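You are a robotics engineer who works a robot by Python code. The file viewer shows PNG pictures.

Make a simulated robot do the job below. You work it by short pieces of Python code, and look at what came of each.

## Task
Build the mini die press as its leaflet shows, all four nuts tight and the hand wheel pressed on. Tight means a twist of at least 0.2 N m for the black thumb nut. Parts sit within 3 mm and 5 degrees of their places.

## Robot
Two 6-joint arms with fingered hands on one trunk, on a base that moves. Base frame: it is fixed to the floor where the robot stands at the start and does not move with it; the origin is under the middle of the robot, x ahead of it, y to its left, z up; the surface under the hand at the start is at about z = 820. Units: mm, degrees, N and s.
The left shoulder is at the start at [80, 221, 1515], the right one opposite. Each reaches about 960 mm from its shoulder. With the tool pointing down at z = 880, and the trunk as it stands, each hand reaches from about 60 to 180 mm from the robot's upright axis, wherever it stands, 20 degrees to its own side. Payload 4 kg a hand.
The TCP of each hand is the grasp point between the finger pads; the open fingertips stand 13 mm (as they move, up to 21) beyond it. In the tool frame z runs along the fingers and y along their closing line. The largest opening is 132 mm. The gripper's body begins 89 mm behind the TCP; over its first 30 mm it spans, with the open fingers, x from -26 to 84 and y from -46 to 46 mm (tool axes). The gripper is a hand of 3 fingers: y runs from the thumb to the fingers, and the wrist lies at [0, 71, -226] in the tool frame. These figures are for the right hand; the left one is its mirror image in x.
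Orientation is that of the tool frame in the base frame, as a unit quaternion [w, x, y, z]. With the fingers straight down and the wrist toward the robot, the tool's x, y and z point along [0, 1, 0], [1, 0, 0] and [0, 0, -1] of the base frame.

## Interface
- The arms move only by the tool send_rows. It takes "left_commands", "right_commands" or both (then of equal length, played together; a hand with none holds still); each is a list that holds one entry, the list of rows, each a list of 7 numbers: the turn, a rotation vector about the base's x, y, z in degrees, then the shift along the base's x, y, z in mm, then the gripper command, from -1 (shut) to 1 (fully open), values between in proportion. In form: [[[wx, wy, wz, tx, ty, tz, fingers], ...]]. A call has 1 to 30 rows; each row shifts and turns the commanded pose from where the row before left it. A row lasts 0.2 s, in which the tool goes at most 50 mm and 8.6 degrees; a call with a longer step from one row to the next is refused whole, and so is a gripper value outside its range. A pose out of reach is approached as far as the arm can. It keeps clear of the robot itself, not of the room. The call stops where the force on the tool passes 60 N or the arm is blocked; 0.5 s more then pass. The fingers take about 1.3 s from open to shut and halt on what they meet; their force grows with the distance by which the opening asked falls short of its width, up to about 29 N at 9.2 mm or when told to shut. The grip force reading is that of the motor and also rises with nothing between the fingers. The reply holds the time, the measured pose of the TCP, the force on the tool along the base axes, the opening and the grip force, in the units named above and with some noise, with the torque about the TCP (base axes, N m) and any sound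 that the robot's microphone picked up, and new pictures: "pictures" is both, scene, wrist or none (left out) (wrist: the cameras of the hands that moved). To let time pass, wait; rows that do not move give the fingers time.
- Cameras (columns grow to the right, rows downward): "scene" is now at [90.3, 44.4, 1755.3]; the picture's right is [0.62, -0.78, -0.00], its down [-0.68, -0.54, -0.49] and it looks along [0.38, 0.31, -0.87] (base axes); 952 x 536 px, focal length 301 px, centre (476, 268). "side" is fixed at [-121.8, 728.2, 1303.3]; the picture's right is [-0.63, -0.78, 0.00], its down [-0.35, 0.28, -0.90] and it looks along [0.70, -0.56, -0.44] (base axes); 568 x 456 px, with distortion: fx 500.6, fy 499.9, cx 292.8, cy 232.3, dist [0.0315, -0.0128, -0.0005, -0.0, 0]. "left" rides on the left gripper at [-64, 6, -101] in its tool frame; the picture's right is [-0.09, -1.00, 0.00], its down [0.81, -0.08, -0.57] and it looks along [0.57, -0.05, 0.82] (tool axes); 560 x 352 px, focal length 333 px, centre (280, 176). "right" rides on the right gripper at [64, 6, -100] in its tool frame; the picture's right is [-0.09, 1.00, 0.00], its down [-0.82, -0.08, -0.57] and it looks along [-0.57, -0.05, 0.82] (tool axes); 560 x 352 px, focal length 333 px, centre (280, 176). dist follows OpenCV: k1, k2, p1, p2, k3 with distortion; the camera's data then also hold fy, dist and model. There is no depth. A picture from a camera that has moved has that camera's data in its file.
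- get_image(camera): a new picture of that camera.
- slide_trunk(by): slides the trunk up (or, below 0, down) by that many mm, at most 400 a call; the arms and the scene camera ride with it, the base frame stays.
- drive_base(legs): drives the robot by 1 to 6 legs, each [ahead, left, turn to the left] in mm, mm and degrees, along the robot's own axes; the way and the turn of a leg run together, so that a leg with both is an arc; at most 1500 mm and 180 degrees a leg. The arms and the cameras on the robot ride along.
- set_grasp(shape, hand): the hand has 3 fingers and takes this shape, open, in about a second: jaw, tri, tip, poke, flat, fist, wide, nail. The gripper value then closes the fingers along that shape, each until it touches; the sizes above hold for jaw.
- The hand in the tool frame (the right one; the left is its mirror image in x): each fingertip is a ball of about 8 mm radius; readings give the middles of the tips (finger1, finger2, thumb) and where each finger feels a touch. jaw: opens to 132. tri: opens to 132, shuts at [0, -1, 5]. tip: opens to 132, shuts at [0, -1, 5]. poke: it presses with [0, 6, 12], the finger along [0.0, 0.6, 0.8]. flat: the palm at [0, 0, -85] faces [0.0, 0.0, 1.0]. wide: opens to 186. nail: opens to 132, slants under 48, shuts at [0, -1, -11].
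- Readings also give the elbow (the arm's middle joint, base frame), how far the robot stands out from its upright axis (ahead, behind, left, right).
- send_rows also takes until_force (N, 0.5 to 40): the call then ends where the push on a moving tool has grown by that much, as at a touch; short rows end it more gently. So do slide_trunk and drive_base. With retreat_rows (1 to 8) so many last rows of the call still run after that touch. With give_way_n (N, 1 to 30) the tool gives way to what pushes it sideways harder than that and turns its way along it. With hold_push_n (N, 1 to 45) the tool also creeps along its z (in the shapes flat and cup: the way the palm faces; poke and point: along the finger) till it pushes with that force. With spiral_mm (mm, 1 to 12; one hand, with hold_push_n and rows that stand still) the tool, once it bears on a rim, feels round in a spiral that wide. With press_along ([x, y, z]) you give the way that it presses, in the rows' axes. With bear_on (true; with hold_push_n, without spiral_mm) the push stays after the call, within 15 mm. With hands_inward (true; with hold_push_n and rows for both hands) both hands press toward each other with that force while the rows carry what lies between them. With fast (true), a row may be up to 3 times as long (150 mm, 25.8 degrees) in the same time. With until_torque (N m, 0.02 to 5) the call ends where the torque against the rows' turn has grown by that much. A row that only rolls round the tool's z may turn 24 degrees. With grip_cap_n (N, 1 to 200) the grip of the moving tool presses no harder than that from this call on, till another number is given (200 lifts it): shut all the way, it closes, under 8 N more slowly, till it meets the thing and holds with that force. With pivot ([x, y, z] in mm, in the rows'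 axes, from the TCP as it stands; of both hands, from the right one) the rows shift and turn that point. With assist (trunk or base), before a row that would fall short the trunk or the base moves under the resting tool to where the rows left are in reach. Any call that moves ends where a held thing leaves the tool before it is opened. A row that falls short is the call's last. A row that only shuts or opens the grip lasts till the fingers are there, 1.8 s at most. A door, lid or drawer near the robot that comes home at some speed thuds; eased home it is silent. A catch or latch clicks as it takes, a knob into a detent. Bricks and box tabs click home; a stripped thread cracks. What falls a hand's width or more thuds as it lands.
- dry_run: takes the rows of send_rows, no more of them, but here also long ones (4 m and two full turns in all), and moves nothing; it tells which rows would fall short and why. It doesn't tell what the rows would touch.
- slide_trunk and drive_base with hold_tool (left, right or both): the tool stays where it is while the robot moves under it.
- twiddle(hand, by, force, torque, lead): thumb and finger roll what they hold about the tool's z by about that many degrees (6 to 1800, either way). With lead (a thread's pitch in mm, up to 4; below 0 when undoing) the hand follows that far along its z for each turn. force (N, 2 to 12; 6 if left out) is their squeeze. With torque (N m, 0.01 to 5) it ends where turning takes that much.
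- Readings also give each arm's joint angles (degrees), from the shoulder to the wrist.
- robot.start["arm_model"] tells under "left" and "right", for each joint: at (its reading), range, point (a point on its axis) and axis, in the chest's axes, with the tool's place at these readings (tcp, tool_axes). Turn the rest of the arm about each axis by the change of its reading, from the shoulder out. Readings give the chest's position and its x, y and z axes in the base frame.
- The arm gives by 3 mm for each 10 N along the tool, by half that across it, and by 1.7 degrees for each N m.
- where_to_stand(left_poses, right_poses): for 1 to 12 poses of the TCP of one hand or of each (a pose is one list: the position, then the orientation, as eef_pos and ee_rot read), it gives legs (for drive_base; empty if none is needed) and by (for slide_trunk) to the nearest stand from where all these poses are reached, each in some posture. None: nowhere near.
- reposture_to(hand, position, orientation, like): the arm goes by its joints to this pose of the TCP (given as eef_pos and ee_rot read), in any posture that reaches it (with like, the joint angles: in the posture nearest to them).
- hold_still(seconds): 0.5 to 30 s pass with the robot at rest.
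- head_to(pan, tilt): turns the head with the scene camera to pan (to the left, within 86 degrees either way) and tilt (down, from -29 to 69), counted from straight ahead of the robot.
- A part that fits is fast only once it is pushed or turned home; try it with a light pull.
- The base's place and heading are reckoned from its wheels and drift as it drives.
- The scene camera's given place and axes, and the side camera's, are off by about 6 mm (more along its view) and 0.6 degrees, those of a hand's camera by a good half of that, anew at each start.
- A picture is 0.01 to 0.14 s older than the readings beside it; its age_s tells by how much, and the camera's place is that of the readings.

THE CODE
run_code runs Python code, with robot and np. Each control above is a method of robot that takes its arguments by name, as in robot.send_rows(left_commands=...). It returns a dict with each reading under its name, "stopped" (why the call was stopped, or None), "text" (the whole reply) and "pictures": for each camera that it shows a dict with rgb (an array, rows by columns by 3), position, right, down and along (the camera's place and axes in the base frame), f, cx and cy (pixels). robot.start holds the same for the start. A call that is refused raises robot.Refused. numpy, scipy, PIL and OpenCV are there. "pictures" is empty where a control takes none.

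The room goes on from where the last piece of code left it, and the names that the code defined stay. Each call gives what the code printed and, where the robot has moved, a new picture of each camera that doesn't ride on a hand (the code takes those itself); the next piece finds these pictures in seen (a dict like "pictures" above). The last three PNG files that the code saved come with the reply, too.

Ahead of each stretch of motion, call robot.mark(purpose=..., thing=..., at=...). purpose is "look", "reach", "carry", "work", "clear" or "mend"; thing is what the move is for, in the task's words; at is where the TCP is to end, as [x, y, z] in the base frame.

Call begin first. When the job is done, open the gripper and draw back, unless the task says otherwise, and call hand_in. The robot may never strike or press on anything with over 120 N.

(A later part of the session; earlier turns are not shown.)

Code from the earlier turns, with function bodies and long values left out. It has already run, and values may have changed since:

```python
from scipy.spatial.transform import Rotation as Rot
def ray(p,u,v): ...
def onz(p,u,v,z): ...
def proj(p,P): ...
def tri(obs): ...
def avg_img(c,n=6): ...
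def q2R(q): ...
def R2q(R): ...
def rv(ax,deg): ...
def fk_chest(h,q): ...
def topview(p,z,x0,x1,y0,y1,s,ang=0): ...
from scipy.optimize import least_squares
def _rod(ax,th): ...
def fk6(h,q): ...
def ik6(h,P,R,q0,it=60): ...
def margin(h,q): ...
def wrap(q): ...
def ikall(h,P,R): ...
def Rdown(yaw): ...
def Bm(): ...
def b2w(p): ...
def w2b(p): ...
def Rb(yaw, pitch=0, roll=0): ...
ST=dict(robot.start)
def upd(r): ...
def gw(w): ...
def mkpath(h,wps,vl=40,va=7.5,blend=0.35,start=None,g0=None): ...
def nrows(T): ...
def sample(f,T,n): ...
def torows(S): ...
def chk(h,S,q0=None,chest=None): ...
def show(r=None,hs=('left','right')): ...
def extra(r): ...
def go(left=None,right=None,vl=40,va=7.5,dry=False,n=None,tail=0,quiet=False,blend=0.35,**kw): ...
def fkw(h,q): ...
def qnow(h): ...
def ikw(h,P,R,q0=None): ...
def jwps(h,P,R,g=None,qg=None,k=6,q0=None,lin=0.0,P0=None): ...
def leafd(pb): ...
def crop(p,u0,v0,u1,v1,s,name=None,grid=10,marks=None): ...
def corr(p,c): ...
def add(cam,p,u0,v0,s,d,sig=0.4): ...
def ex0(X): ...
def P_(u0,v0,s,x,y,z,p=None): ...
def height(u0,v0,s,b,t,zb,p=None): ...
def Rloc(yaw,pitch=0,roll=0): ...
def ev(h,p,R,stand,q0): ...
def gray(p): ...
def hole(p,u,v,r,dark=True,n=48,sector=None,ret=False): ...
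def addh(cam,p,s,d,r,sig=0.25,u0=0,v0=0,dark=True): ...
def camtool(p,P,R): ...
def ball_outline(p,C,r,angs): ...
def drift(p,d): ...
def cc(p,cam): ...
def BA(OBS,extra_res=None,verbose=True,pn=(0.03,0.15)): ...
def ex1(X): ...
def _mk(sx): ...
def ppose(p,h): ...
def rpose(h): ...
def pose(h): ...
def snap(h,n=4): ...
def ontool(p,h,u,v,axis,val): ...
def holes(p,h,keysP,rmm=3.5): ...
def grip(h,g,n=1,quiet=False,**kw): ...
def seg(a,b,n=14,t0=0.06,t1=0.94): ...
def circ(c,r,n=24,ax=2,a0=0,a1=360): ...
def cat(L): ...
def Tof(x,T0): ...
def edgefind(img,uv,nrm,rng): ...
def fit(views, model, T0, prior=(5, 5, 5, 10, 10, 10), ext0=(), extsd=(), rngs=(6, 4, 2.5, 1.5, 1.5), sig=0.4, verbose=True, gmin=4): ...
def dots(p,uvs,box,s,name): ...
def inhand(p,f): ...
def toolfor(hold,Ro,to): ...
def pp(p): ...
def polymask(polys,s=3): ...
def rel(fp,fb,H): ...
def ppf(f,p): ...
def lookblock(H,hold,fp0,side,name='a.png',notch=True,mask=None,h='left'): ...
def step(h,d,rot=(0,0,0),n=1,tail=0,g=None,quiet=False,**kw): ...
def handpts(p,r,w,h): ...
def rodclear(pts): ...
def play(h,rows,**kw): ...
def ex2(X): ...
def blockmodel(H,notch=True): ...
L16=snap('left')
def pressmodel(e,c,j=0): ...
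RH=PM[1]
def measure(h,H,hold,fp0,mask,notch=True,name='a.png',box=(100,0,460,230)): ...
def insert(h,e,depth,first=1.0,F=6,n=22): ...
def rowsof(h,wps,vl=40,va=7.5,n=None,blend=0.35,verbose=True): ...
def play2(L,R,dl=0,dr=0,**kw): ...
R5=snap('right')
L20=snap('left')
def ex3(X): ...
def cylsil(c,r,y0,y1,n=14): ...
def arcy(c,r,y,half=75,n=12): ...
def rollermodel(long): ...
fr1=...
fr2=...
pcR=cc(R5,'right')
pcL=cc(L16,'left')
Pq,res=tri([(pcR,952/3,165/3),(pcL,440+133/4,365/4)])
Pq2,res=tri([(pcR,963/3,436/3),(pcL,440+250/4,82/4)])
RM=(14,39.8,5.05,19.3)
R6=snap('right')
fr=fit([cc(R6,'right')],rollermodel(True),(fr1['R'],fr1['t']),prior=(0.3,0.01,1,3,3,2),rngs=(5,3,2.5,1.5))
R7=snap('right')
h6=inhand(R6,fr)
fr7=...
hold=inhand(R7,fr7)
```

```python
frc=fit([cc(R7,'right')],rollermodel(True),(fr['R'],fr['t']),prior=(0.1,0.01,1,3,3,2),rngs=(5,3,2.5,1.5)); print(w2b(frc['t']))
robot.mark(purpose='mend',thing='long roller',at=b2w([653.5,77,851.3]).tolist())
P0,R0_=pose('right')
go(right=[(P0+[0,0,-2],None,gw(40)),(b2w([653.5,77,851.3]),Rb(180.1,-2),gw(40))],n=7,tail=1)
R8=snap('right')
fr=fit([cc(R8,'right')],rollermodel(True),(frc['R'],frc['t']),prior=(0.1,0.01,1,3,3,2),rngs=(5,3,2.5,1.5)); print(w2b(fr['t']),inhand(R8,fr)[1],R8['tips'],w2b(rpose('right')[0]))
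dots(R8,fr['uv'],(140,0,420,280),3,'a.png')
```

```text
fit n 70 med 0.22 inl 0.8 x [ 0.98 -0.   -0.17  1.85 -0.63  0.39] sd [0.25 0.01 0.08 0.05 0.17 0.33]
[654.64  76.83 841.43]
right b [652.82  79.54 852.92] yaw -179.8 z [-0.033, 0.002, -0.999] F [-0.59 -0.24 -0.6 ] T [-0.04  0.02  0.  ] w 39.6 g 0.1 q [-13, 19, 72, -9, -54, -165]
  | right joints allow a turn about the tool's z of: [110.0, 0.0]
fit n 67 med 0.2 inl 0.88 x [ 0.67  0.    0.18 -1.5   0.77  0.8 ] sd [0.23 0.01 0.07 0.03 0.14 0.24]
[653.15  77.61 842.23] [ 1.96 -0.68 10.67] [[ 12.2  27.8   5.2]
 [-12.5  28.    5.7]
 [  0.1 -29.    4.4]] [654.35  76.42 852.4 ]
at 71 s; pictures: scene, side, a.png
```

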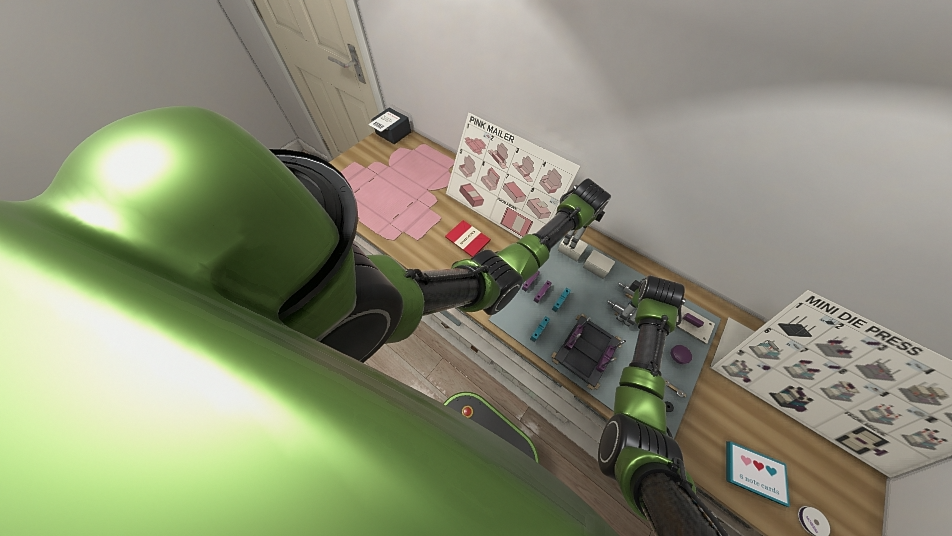

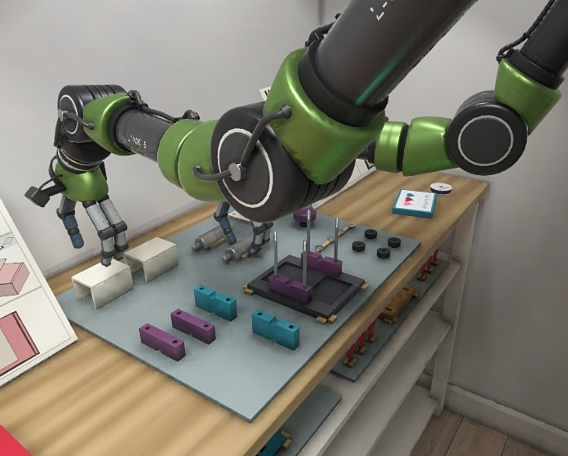

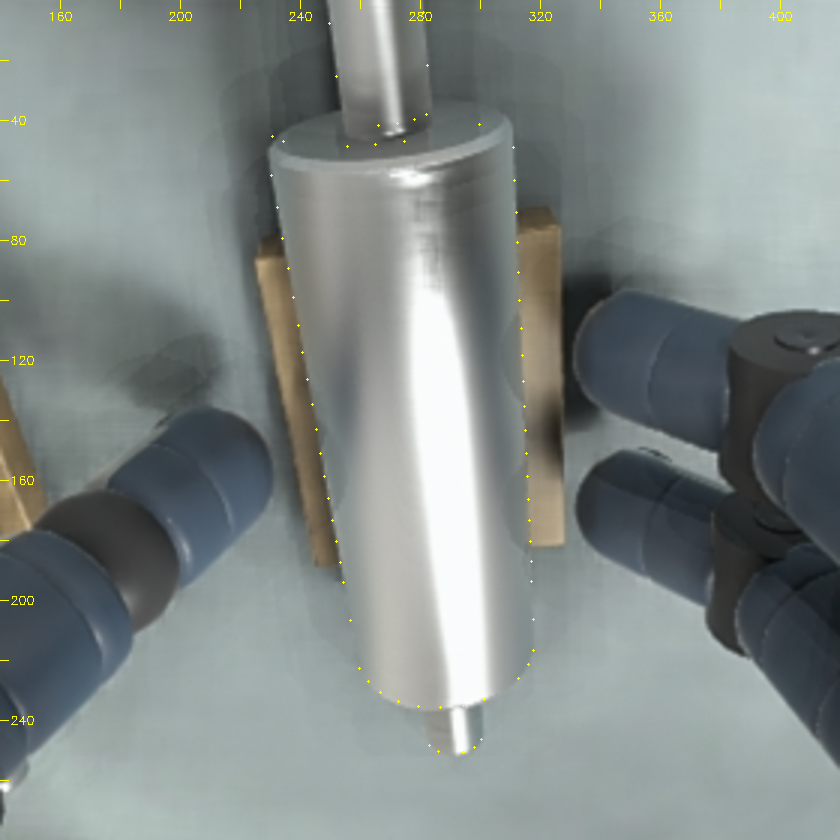

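```python
def rollermodel(long):
    def m(e,c,j=0):
        r,hl,rs,sl=e if len(e) else RM; far=1 if c[1]<0 else -1
        E=cylsil(c,r,-hl+2,hl-2,20)+[arcy(c,r,far*(hl-1),70,16),arcy(c,r-1,-far*hl,180,36)]
        ln={1:sl,-1:sl+(25 if long else 0)}
        E+=cylsil(c,rs,-far*(hl+1),-far*(hl+ln[-far]),12)+[arcy(c,rs,-far*hl,60,8),arcy(c,rs,far*(hl+ln[far]-0.5),60,6)]
        return cat(E)
    return m
R0r=Bm()@rv([0,0,1],0.1)
for p_ in (R5,R6,R7,R8):
    f_=fit([cc(p_,'right')],rollermodel(True),(R0r,b2w([653,77,841])),prior=(0.1,0.01,0.5,3,3,2),ext0=(14,40,5,20),extsd=(0.02,0.5,0.1,1),rngs=(9,6,4,2.5,1.5)); print(w2b(f_['t']),inhand(p_,f_)[1])
dots(R8,f_['uv'],(140,0,420,280),3,'a.png')
```

```text
fit n 101 med 0.33 inl 0.72 x [11.71 -0.    0.67 -0.58  1.91  0.11 14.   37.31  5.3  14.57] sd [0.29 0.01 0.12 0.07 0.36 0.75 0.02 0.21 0.09 0.23]
[652.42  78.9  841.11] [-3.24  0.31 49.74]
fit n 102 med 0.17 inl 0.91 x [ 0.04  0.    0.07 -0.21 -0.36  0.41 14.   39.98  5.05 19.34] sd [0.11 0.01 0.05 0.03 0.21 0.28 0.02 0.15 0.05 0.31]
[652.79  76.64 841.41] [-0.42  0.29  6.11]
fit n 93 med 0.2 inl 0.87 x [ 0.05 -0.   -0.17  1.72  0.58 -0.14 14.   40.21  5.06 16.89] sd [0.12 0.01 0.08 0.05 0.26 0.45 0.02 0.17 0.06 0.39]
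[654.72  77.58 840.86] [-2.02  0.47 30.72]
fit n 104 med 0.18 inl 0.88 x [ 0.13 -0.   -0.02  0.16  2.2   0.87 14.   39.91  5.04  9.21] sd [0.21 0.01 0.06 0.03 0.22 0.31 0.02 0.18 0.05 0.35]
[653.16  79.2  841.87] [ 0.37 -0.7  11.03]
at 71 s; pictures: a.png
```

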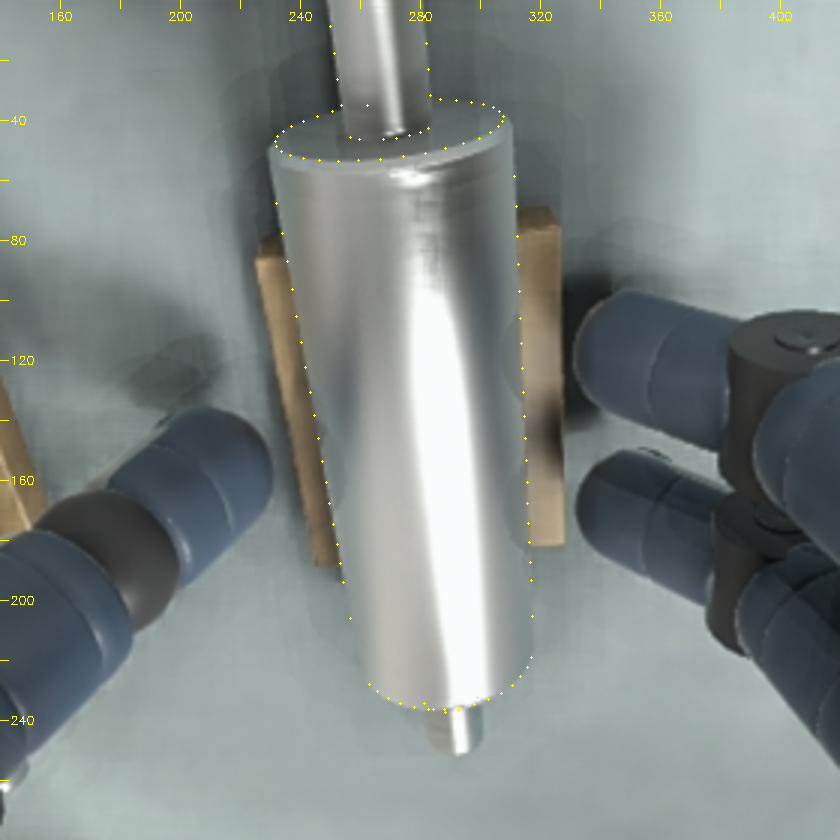

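```python
RM=(14,40,5.05,19.5); h8=inhand(R8,f_)
grip('right',-1)
R9=snap('right')
fr9=fit([cc(R9,'right')],rollermodel(True),(R9['R']@h8[0],R9['P']+R9['R']@h8[1]),prior=(1,0.01,1,3,3,3),rngs=(6,4,2.5,1.5)); hold=inhand(R9,fr9); print(hold[1],hold[0][:,1])
dots(R9,fr9['uv'],(140,0,420,280),3,'a.png')
```

```text
right b [652.86  79.11 852.73] yaw -179.8 z [-0.033, 0.003, -0.999] F [ 0.28 -0.81  0.7 ] T [ 0.   -0.02  0.01] w 24.1 g 28.8 q [-13, 19, 72, -9, -54, -165]
  | right_touch: [[12.9, 14.1, 6.7], [-11.5, 14.1, 7.6], [0.2, -12.0, 5.7]]
  | right joints allow a turn about the tool's z of: [110.0, 0.0]
[[12.7, 18.9, 5.0], [-12.8, 19.3, 4.7], [-0.5, -17.1, 2.3]]
fit n 94 med 0.2 inl 0.87 x [ 0.08 -0.   -0.03 -0.82  0.35  0.  ] sd [0.14 0.01 0.06 0.04 0.07 0.19]
[ 0.01  0.11 11.06] [-1. -0. -0.]
at 73 s; pictures: scene, side, a.png
```

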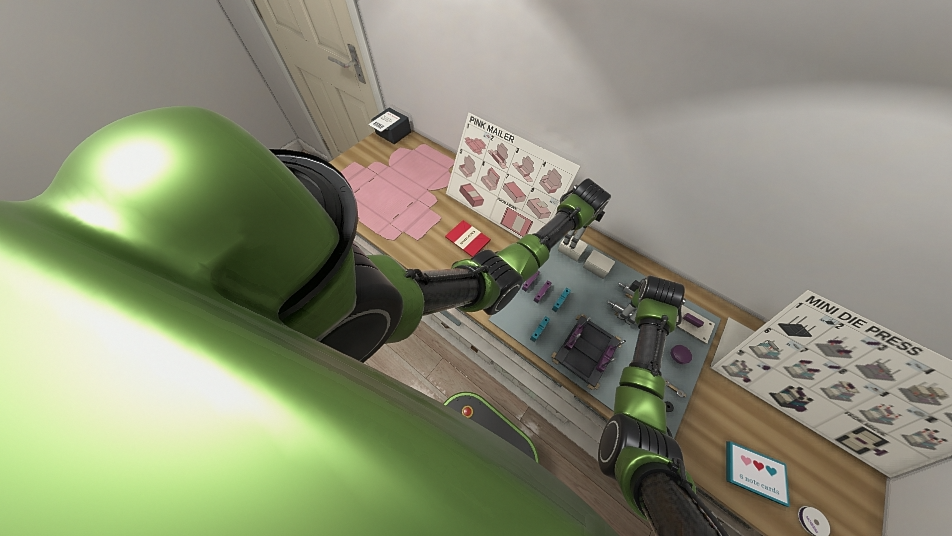

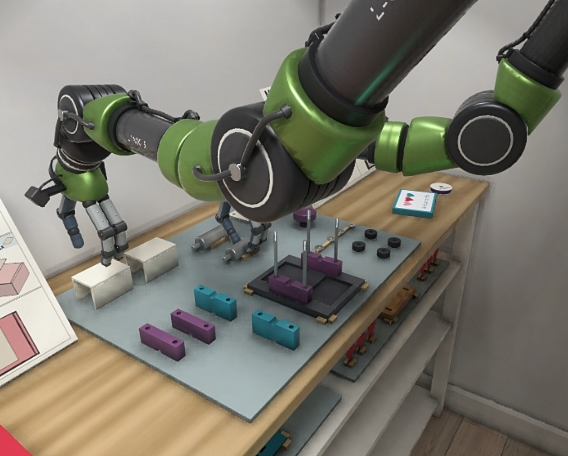

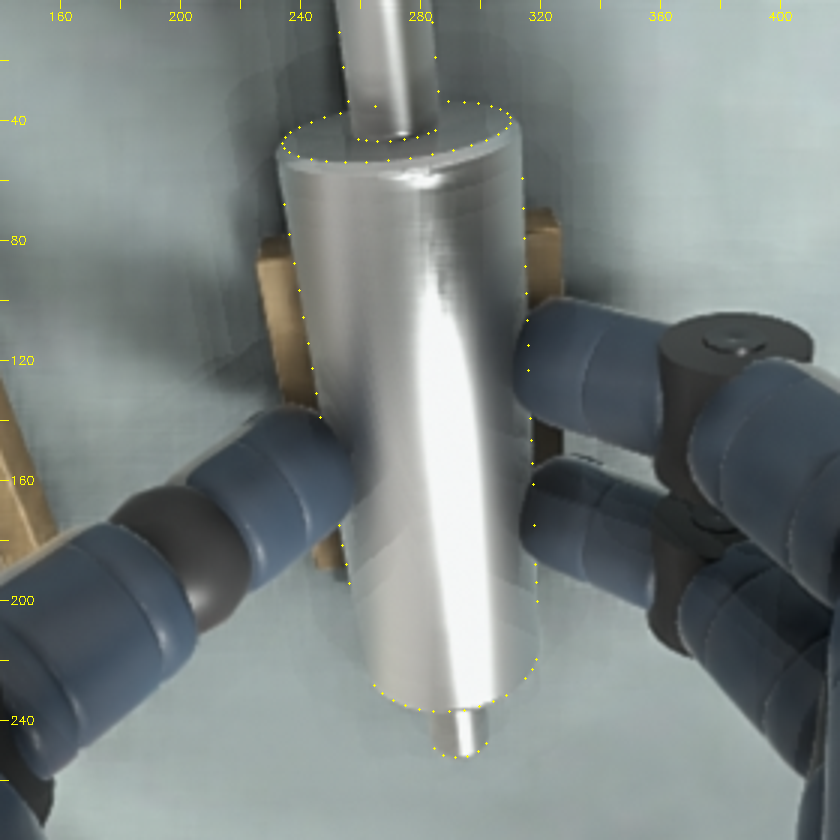

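```python
robot.mark(purpose='carry',thing='long roller',at=pp([0,0,37]).tolist())
step('right',[0,0,18],n=4,tail=2)
R10=snap('right')
fr10=fit([cc(R10,'right')],rollermodel(True),(R10['R']@hold[0],R10['P']+R10['R']@hold[1]),prior=(1,0.01,1,3,3,3),rngs=(6,4,2.5,1.5)); hold=inhand(R10,fr10); print(hold[1],hold[0][:,1],R10['tips'])
dots(R10,fr10['uv'],(140,0,420,280),3,'a.png')
```

```text
right b [652.25  78.   869.98] yaw -179.7 z [-0.032, 0.0, -0.999] F [-0.56 -0.15 -4.3 ] T [0.   0.   0.03] w 22.6 g 29.2 q [-13, 19, 76, -9, -57, -166]
  | right_touch: [[11.3, 13.2, 5.9], [-12.3, 12.2, 5.7], [0.3, -12.1, 5.0]]
  | right joints allow a turn about the tool's z of: [120.0, 0.0]
fit n 93 med 0.19 inl 0.85 x [ 1.53  0.   -0.03  0.77  0.1  -1.87] sd [0.15 0.01 0.06 0.04 0.07 0.17]
[-0.09 -0.71 12.9 ] [-1.   -0.   -0.03] [[ 12.7  18.    4.5]
 [-11.4  17.1   4.5]
 [ -0.5 -17.1   2.3]]
at 74 s; pictures: scene, side, a.png
```

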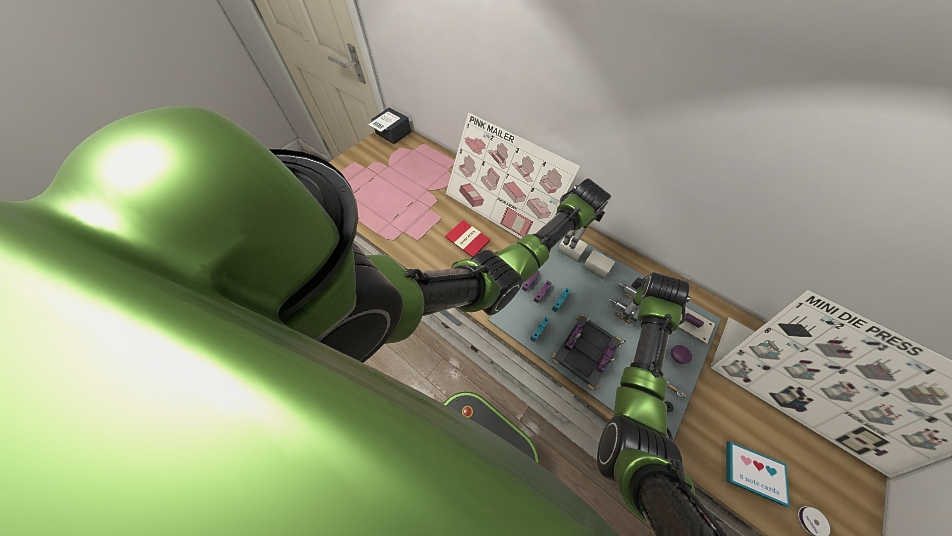

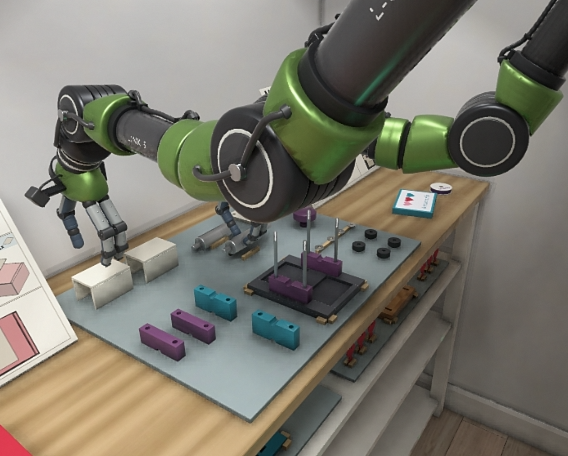

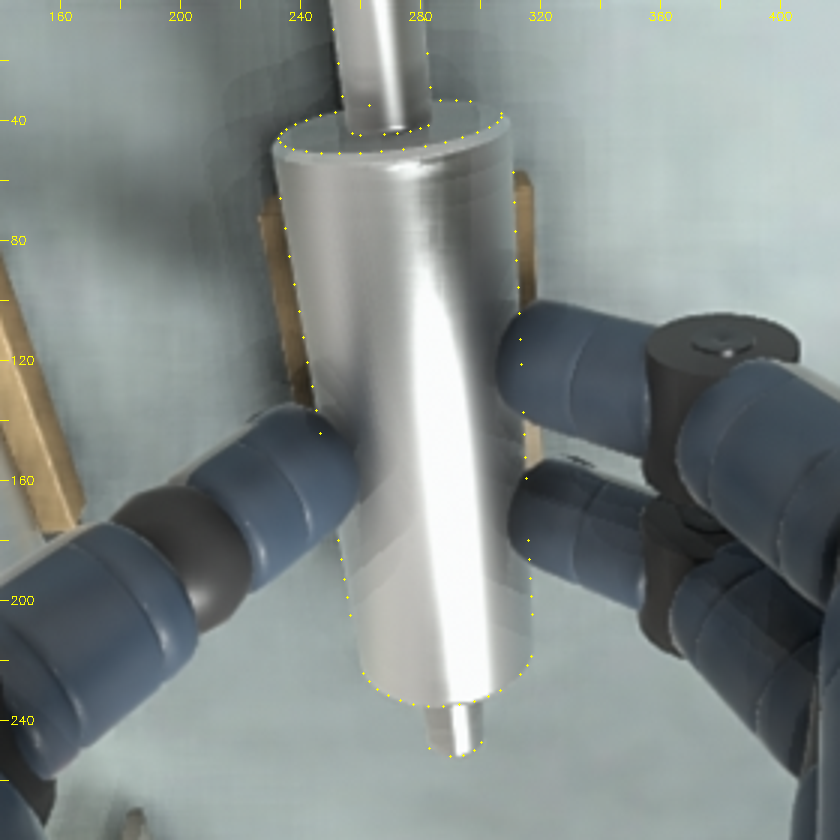

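```python
r=upd(robot.hold_still(seconds=2)); show(r,['right']); extra(r)
R11=snap('right')
fr11=fit([cc(R11,'right')],rollermodel(True),(R11['R']@hold[0],R11['P']+R11['R']@hold[1]),prior=(1,0.01,1,3,3,3),rngs=(6,4,2.5,1.5)); hold=inhand(R11,fr11); print(hold[1],hold[0][:,1],R11['tips'])
```

```text
right b [652.46  78.32 870.05] yaw -179.7 z [-0.032, -0.0, -0.999] F [-0.33 -1.47  0.4 ] T [ 0.02  0.03 -0.03] w 0.0 g 29.0 q [-13, 19, 75, -9, -57, -166]
fit n 90 med 0.45 inl 0.62 x [ 11.38   0.    -0.32   0.9    3.59 -11.77] sd [0.24 0.01 0.13 0.07 0.08 0.32]
[-3.99 -2.01 24.53] [-0.97 -0.   -0.22] [[ 12.1   1.4   1.9]
 [-12.9  -0.1   2.7]
 [ -0.7   1.3  -0.3]]
at 76 s; pictures: scene, side
```

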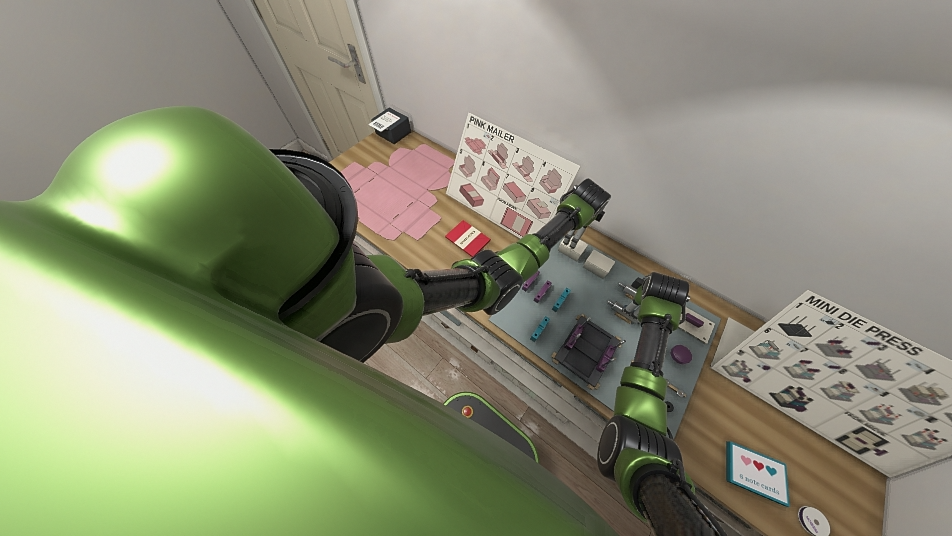

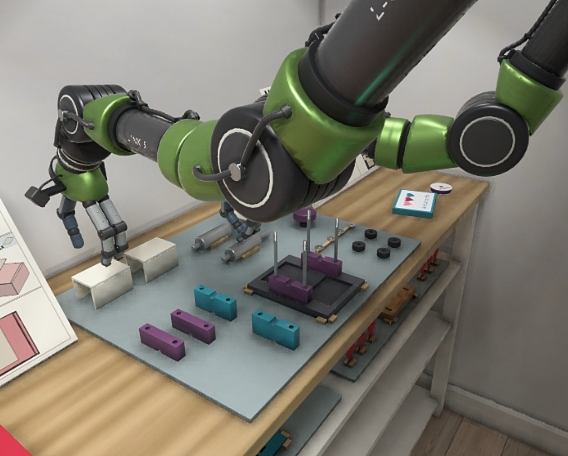

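```python
frc=fit([cc(R11,'right')],rollermodel(True),(R0r,b2w([653,77.5,841.2])),prior=(0.1,0.01,1,3,3,1),rngs=(8,5,3,2.5,1.5)); print(w2b(frc['t']))
dots(R11,frc['uv'],(140,0,420,280),3,'a.png')
```

```text
fit n 96 med 0.16 inl 0.81 x [ 0.02 -0.   -0.36  0.64  1.79  0.13] sd [0.09 0.01 0.07 0.04 0.06 0.17]
[653.64  79.29 841.33]
at 76 s; pictures: a.png
```

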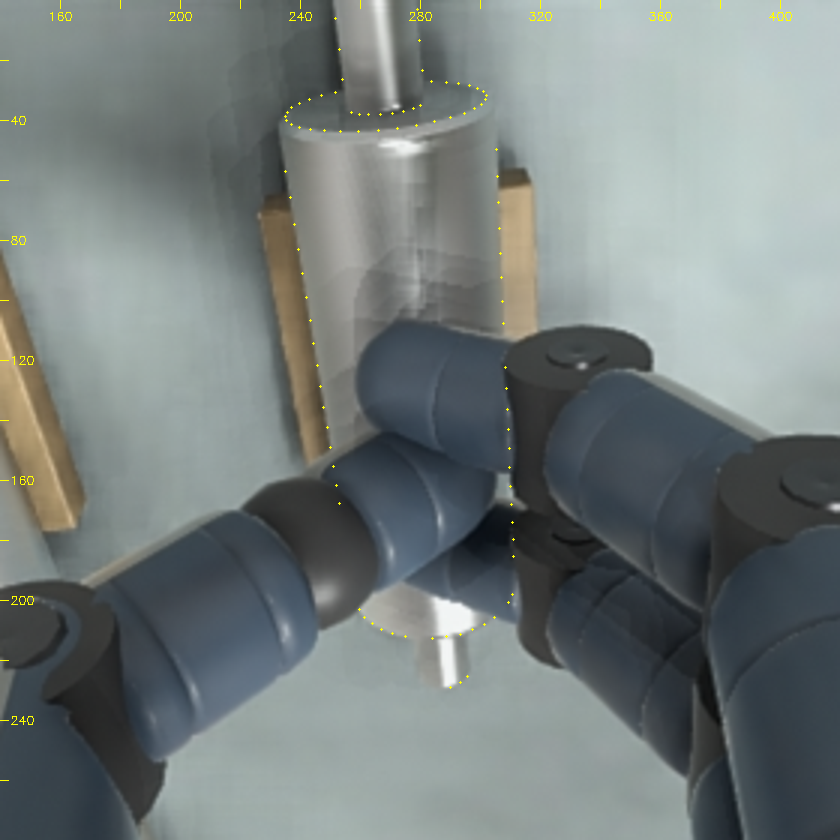

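```python
robot.mark(purpose='mend',thing='long roller',at=b2w([653.5,124,852.5]).tolist())
grip('right',gw(40),quiet=True)
step('right',[0.5,0,-17.6],n=3,tail=1)
grip('right',-1,grip_cap_n=16)
if ST['right_gripper_width']>22 and ST['right_grasp_force']>10:
    step('right',[0,47,0],n=7,until_force=20)
R12=snap('right')
fr12=fit([cc(R12,'right')],rollermodel(True),(R0r,R12['P']+b2w([0.5,0.5,-11])),prior=(0.1,0.01,2,3,3,1),rngs=(8,5,3,2.5,1.5)); print(w2b(fr12['t']),inhand(R12,fr12)[1])
dots(R12,fr12['uv'],(140,0,420,280),3,'a.png')
```

```text
right b [650.68  78.17 850.92] yaw -179.7 z [-0.032, -0.001, -0.999] F [ 0.07 -0.12  0.  ] T [-0.01  0.    0.  ] w 39.9 g 0.2 q [-13, 19, 72, -9, -54, -165]
  | right joints allow a turn about the tool's z of: [110.0, 0.0]
right b [650.65  78.17 850.92] yaw -179.7 z [-0.032, -0.001, -0.999] F [-0.12 -0.07 -0.6 ] T [-0.01 -0.03  0.01] w 23.7 g 16.4 q [-13, 19, 72, -9, -54, -165]
  | right_touch: [[11.9, 13.4, 5.9], [-11.0, 13.3, 5.3], [0.4, -14.9, 4.1]]
  | right joints allow a turn about the tool's z of: [110.0, 0.0]
[[11.9, 17.9, 5.1], [-11.4, 18.5, 5.1], [0.2, -19.7, 2.9]]
right b [652.25 125.99 851.63] yaw -179.8 z [-0.034, 0.001, -0.999] F [-1.35 -0.34  0.7 ] T [ 0.02  0.05 -0.04] w 23.7 g 16.2 q [-18, 22, 69, -13, -54, -158]
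  | right_touch: [[12.2, 12.6, 6.2], [-11.8, 12.7, 6.8], [-0.5, -14.1, 4.7]]
  | right joints allow a turn about the tool's z of: [90.0, -10.0]
fit n 95 med 0.18 inl 0.84 x [-0.03  0.   -0.91  0.47  0.06  0.35] sd [0.09 0.01 0.06 0.04 0.06 0.16]
[653.22 126.55 840.98] [-0.55 -1.33 10.61]
at 83 s; pictures: scene, side, a.png
```

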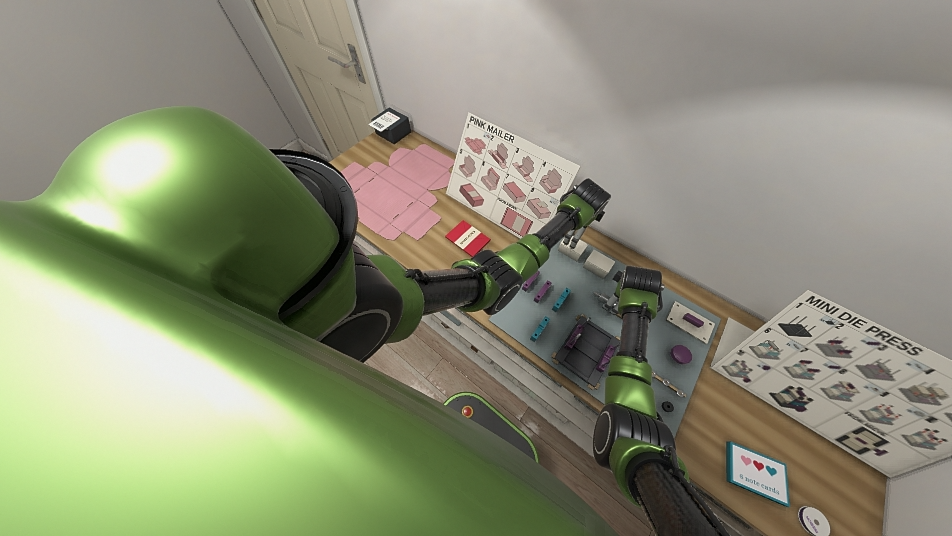

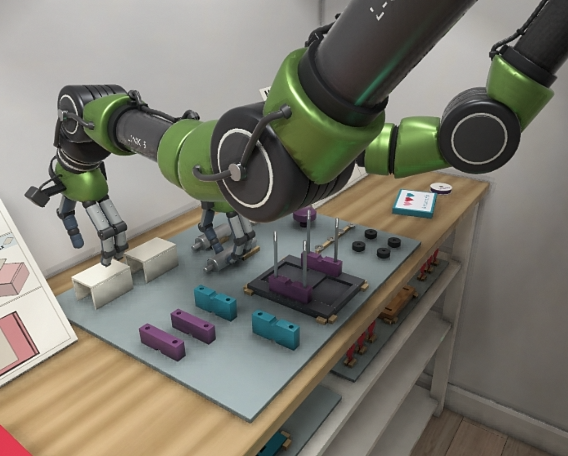

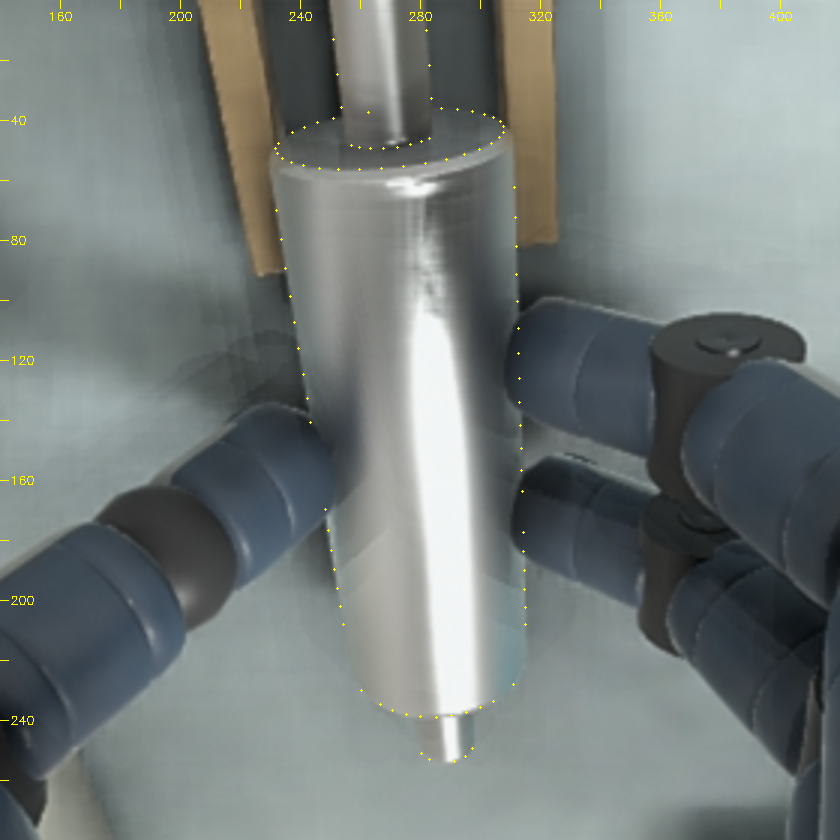

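```python
robot.mark(purpose='reach',thing='long roller',at=b2w([653.3,124.5,842.3]).tolist())
grip('right',gw(37),quiet=True)
step('right',[1.0,-1.5,-9.3],n=3,tail=1,until_force=5)
grip('right',-1,grip_cap_n=200)
R13=snap('right')
fr13=fit([cc(R13,'right')],rollermodel(True),(fr12['R'],fr12['t']),prior=(0.5,0.01,2,3,3,2),rngs=(8,5,3,2.5,1.5)); hold=inhand(R13,fr13); print(w2b(fr13['t']),hold[1],hold[0][:,1])
dots(R13,fr13['uv'],(140,0,420,300),3,'a.png')
```

```text
right b [653.79 125.13 843.84] yaw -179.8 z [-0.031, 0.001, -1.0] F [-0.55 -0.46  2.7 ] T [ 0.01 -0.07  0.02] w 35.5 g 0.1 q [-18, 22, 67, -13, -52, -158]
  | right_touch: [-, -, [0.2, -27.7, 13.8]]
  | right joints allow a turn about the tool's z of: [90.0, -10.0]
right b [655.18 124.41 841.12] yaw -179.9 z [-0.032, 0.002, -0.999] F [-0.03 -0.1  -0.6 ] T [ 0.03 -0.04 -0.02] w 23.8 g 28.8 q [-18, 22, 66, -13, -52, -158]
  | right_touch: [[12.4, 15.0, 2.5], [-10.7, 14.5, 5.6], [-0.3, -12.5, 3.3]]
  | right joints allow a turn about the tool's z of: [90.0, -10.0]
[[11.7, 20.6, 5.5], [-12.2, 20.4, 4.4], [0.0, -17.7, 2.9]]
fit n 102 med 0.2 inl 0.9 x [ 0.15 -0.   -0.45  0.99  0.43 -0.69] sd [0.14 0.01 0.05 0.03 0.09 0.17]
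[654.22 126.96 840.28] [-2.55  0.92  0.87] [-1.   -0.02 -0.  ]
at 86 s; pictures: scene, side, a.png
```

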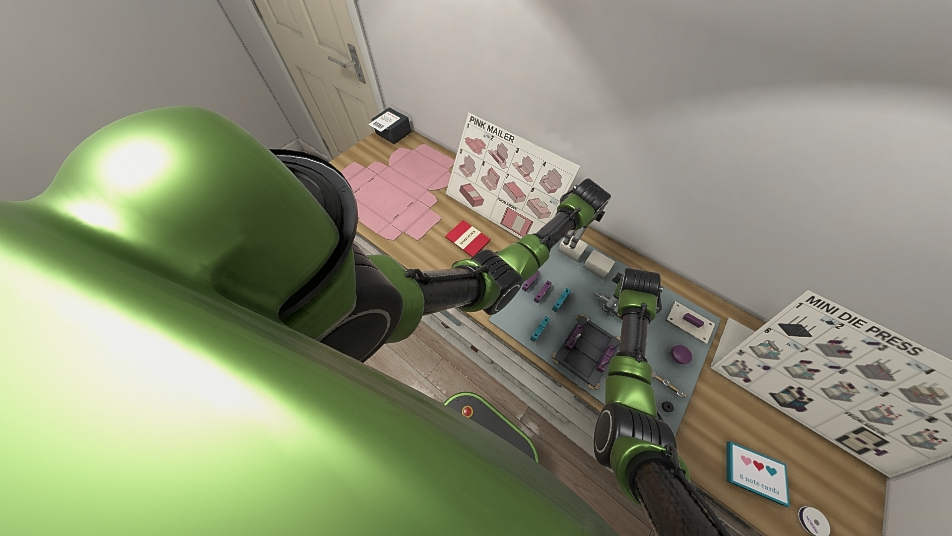

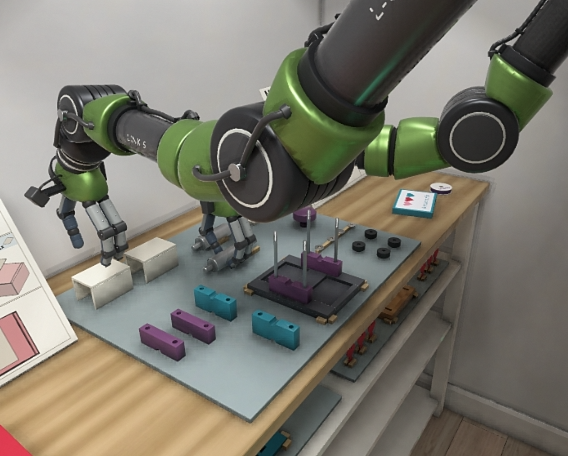

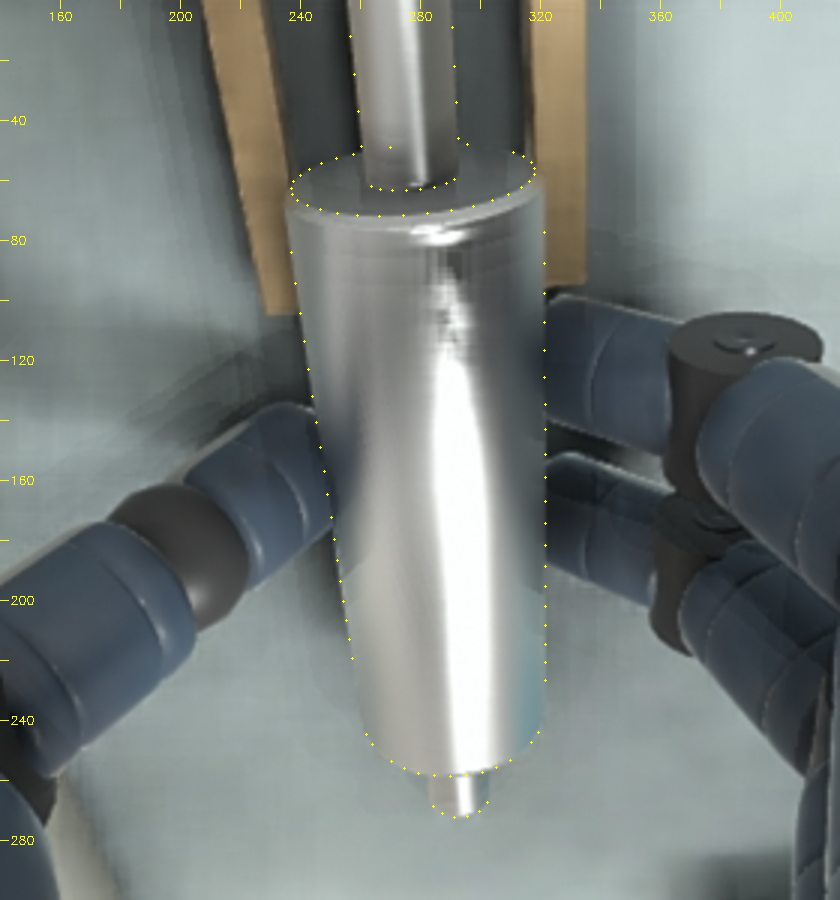

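```python
robot.mark(purpose='carry',thing='long roller',at=pp([0,0,27]).tolist())
step('right',[0,0,25],n=4,tail=1)
R14=snap('right')
fr14=fit([cc(R14,'right')],rollermodel(True),(R14['R']@hold[0],R14['P']+R14['R']@hold[1]),prior=(1,0.01,1,3,3,3),rngs=(6,4,2.5,1.5)); hold=inhand(R14,fr14); print(hold[1],hold[0][:,1],R14['tips'])
PRESS=(Bm()@rv([0,0,1],0.05),b2w([483.3,115.9,842.0]))
def rolltool(hold,Rp,to,Rtool):
    ax=Rtool@hold[0][:,1]; v=np.cross(ax,Rp[:,1]); R=Rot.from_rotvec(v).as_matrix()@Rtool
    return to-R@hold[1],R
if hold[1][2]<3.0:
    P,R=rolltool(hold,PRESS[0],pp([0,0,26+27]),Rb(180,-1)); pb=w2b(P)
    wr=[(b2w([630,120,985]),R),(b2w([pb[0],pb[1],990]),R),(P,R)]
    Rr,SR,m=rowsof('right',wr,vl=28,blend=0.25); print([w2b(s[0]).round().tolist() for s in SR])
```

```text
right b [654.44 122.31 869.6 ] yaw -179.8 z [-0.033, 0.0, -0.999] F [ 0.11 -0.34 -4.  ] T [-0.    0.02  0.01] w 23.7 g 29.1 q [-18, 21, 72, -12, -56, -160]
  | right_touch: [[12.0, 14.4, 3.8], [-11.1, 14.8, 4.3], [0.4, -11.2, 2.3]]
  | right joints allow a turn about the tool's z of: [100.0, -10.0]
fit n 98 med 0.31 inl 0.88 x [-0.12 -0.   -0.01  0.07  0.02 -0.08] sd [0.13 0.01 0.06 0.04 0.09 0.17]
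[-2.56  0.85  0.94] [-1.   -0.02  0.  ] [[ 11.7  20.6   5.5]
 [-12.2  20.4   4.4]
 [  0.  -17.7   2.9]]
right 15 min margin 8 q [ -25.   -5.  109.  -15.  -68. -156.]
[[654.0, 122.0, 870.0], [652.0, 122.0, 881.0], [646.0, 122.0, 907.0], [641.0, 121.0, 933.0], [635.0, 121.0, 959.0], [624.0, 120.0, 978.0], [603.0, 119.0, 986.0], [577.0, 118.0, 987.0], [551.0, 116.0, 988.0], [524.0, 115.0, 989.0], [499.0, 114.0, 988.0], [485.0, 113.0, 976.0], [484.0, 113.0, 950.0], [484.0, 113.0, 924.0], [484.0, 113.0, 904.0], [484.0, 113.0, 896.0]]
at 87 s; pictures: scene, side
```

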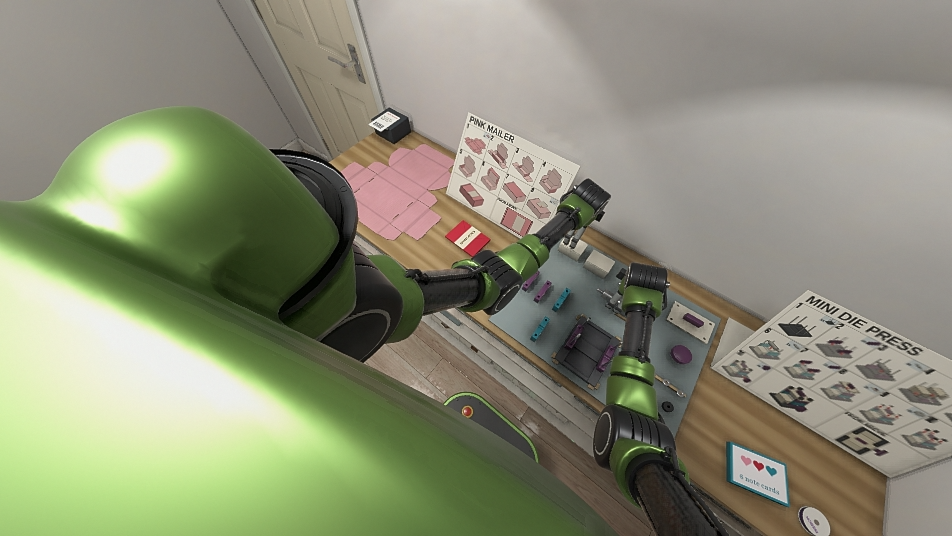

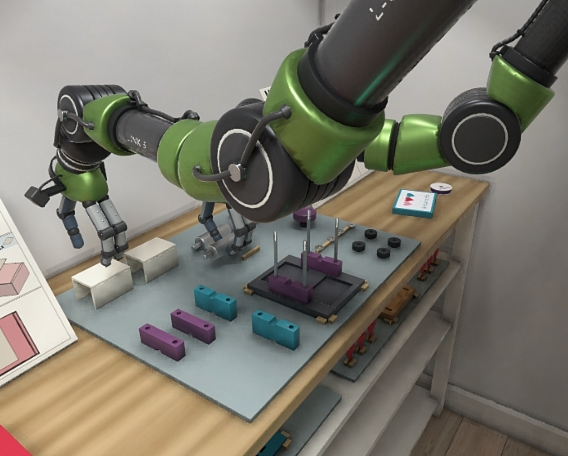

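```python
r=play('right',Rr+[[0,0,0,0,0,0,-1]]); show(r,['right']); extra(r)
R15=snap('right'); pc=cc(R15,'right')
fr15=fit([pc],rollermodel(True),(R15['R']@hold[0],R15['P']+R15['R']@hold[1]),prior=(1,0.01,1,3,3,3),rngs=(4,2.5,1.5)); hold=inhand(R15,fr15); print(hold[1],hold[0][:,1])
pressmodel.z0={1:27,-1:27}
uv=proj(pc,pressmodel([],PRESS[0].T@(pc['position']-PRESS[1]))[0]@PRESS[0].T+PRESS[1])
dots(R15,[uv]+fr15['uv'],(0,0,560,352),3,'a.png')
```

```text
right b [483.81 112.85 892.39] yaw -178.8 z [-0.018, 0.001, -1.0] F [ 0.22 -0.69 -3.2 ] T [-0.   -0.01 -0.01] w 23.8 g 28.4 q [-24, -4, 108, -15, -68, -156]
  | right_touch: [[11.5, 14.8, 2.3], [-11.1, 13.6, 2.8], [0.0, -12.3, 2.1]]
  | right joints allow a turn about the tool's z of: [80.0, -10.0]
fit n 109 med 0.18 inl 0.86 x [-0.38 -0.    0.42  0.18 -0.    1.  ] sd [0.1  0.01 0.05 0.03 0.06 0.13]
[-2.56  0.7  -0.06] [-1.   -0.02  0.01]
at 91 s; pictures: scene, side, a.png
```

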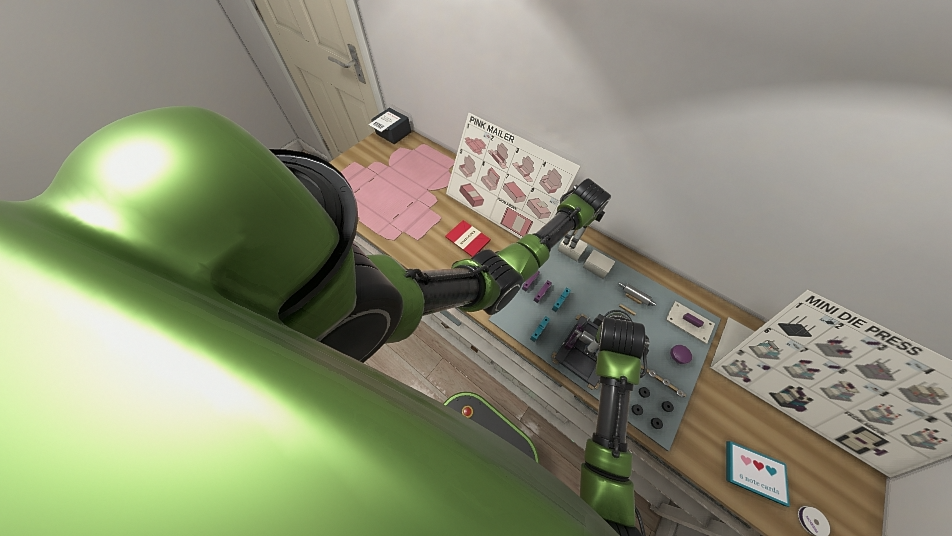

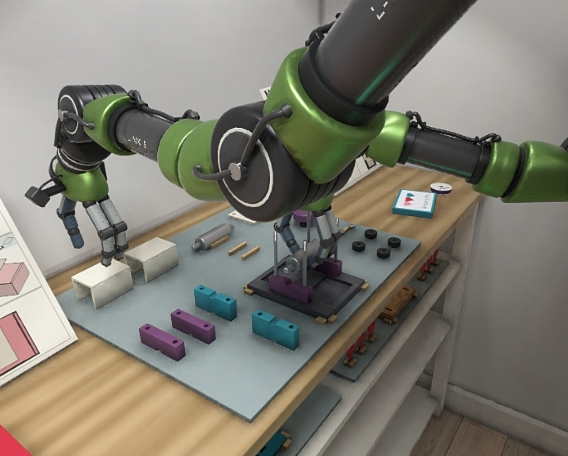

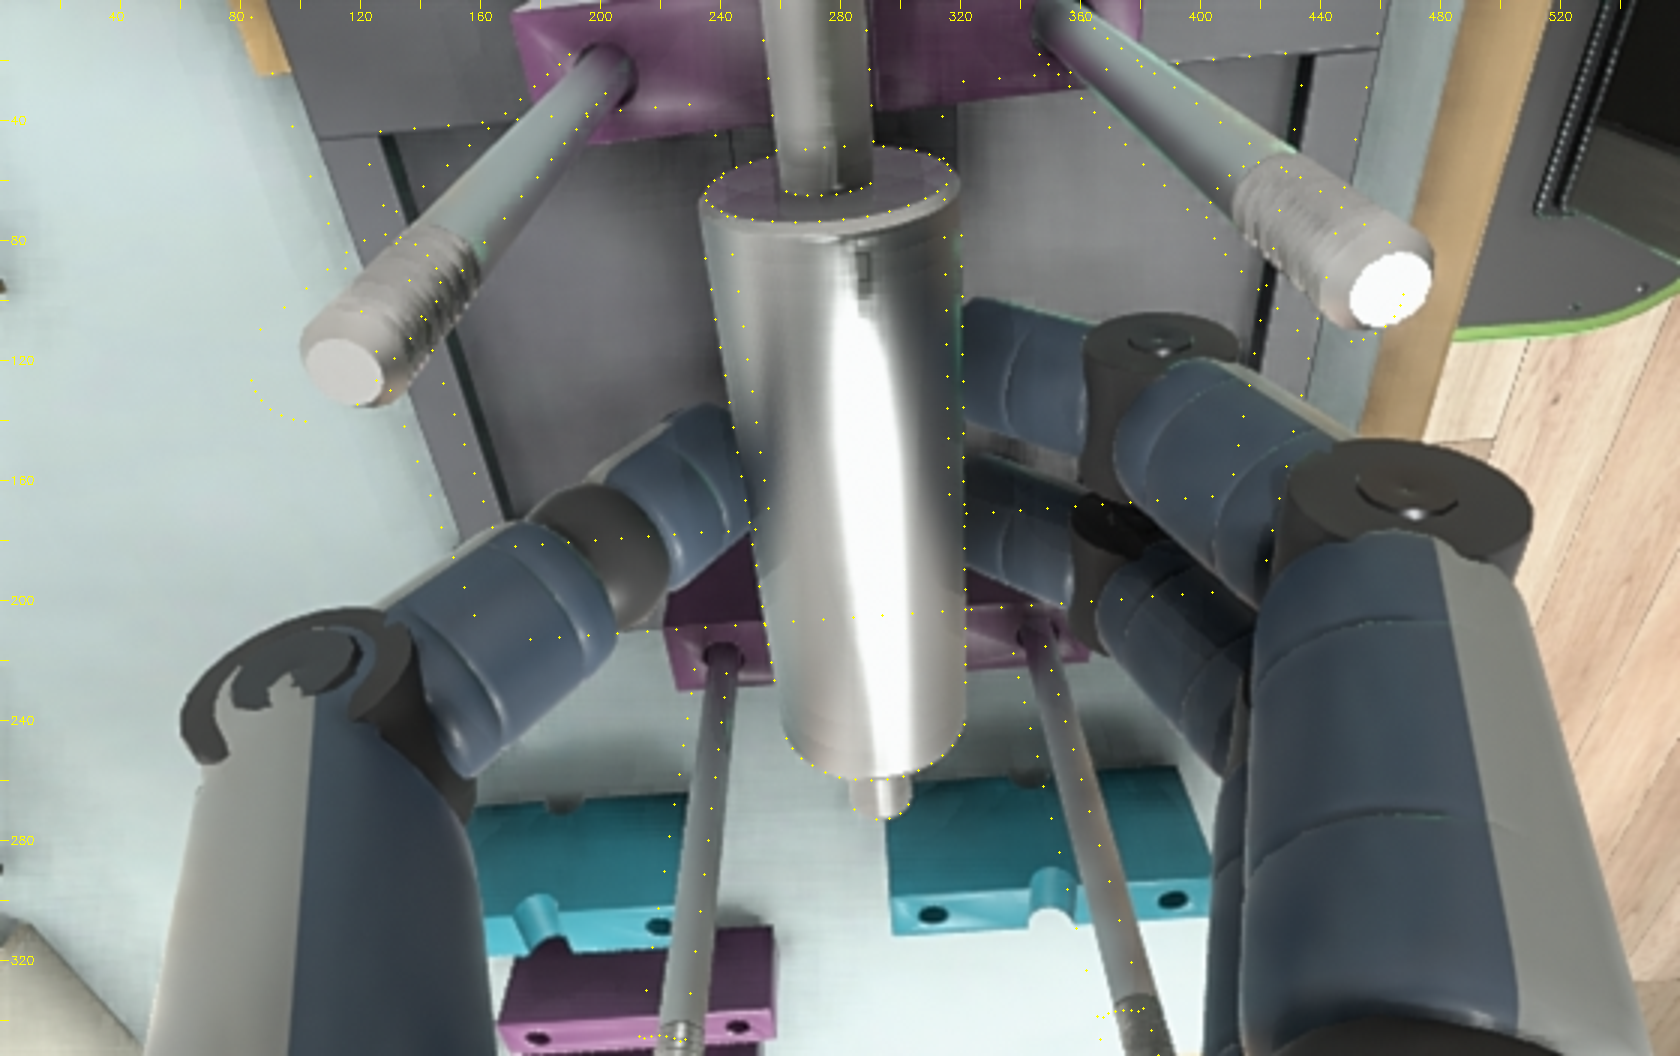

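```python
def pnp(pc,T0,pts,s=3,prior=(0.3,0.3,1,5,5,5)):
    M=np.array([p[0] for p in pts],float); uv=np.array([p[1] for p in pts],float)/s
    def res(x):
        R,t=Tof(x,T0); return np.r_[((proj(pc,M@R.T+t)-uv)/0.5).ravel(),x/np.array(prior)]
    r=least_squares(res,np.zeros(6)); print('pnp',r.x,np.abs(r.fun[:-6]).max()*0.5); return Tof(r.x,T0)
T=pnp(pc,PRESS,[((28,-49,RH),(344,372)),((-28,-49,RH),(1391,289)),((70.6,-38.7,0),(381,134)),((-70.6,-38.7,0),(1315,55)),((28,49,26),(722,655)),((-28,49,26),(1038,633))])
MASKR=polymask([[(760,0),(875,0),(875,145),(965,170),(965,295),(1100,320),(1240,320),(1380,440),(1540,490),(1660,1056),(1200,1056),(1215,770),(1070,600),(965,570),(965,760),(910,820),(850,820),(780,740),(755,530),(670,590),(470,780),(495,1056),(140,1056),(180,700),(520,510),(700,400),(730,400),(700,200),(775,150)]])
pc['mask']=MASKR
fp15=fit([pc],pressmodel,T,prior=(0.2,0.2,0.5,1,1,1),rngs=(3,2,1.5,1.5))
def relr(fp,fr):
    t=fp['R'].T@(fr['t']-fp['t']); ax=fp['R'].T@fr['R'][:,1]; print('roller rel',t,'axis',ax*100); return t,ax
print(w2b(fp15['t'])); relr(fp15,fr15)
def onpress(pc,fp,x,y,z,s=3):
    o,d=ray(pc,x/s,y/s); o=fp['R'].T@(o-fp['t']); d=fp['R'].T@d; return o+d*(z-o[2])/d[2]
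for q in [(590,143),(750,124),(880,110),(1085,90),(665,624),(760,620),(970,608),(1070,603)]: print(q,onpress(pc,fp15,*q,26))
dots(R15,fp15['uv'],(0,0,560,352),3,'a.png')
```

```text
pnp [ 0.14 -0.06 -0.03 -2.07  0.34 -1.47] 1.1569824753119917
fit n 214 med 0.34 inl 0.73 x [-0.14 -0.02  0.02 -0.01 -0.25 -0.17] sd [0.04 0.02 0.03 0.03 0.05 0.06]
[481.23 115.99 840.36]
roller rel [ 1.91 -0.59 52.11] axis [ -0.36 100.    -0.75]
(590, 143) [ 32.59 -40.31  26.  ]
(750, 124) [ 11.81 -40.97  26.  ]
(880, 110) [ -4.82 -41.32  26.  ]
(1085, 90) [-30.7  -41.62  26.  ]
(665, 624) [37.31 40.6  26.  ]
(760, 620) [20.65 41.19 26.  ]
(970, 608) [-16.07  41.79  26.  ]
(1070, 603) [-33.44  42.23  26.  ]
at 91 s; pictures: a.png
```

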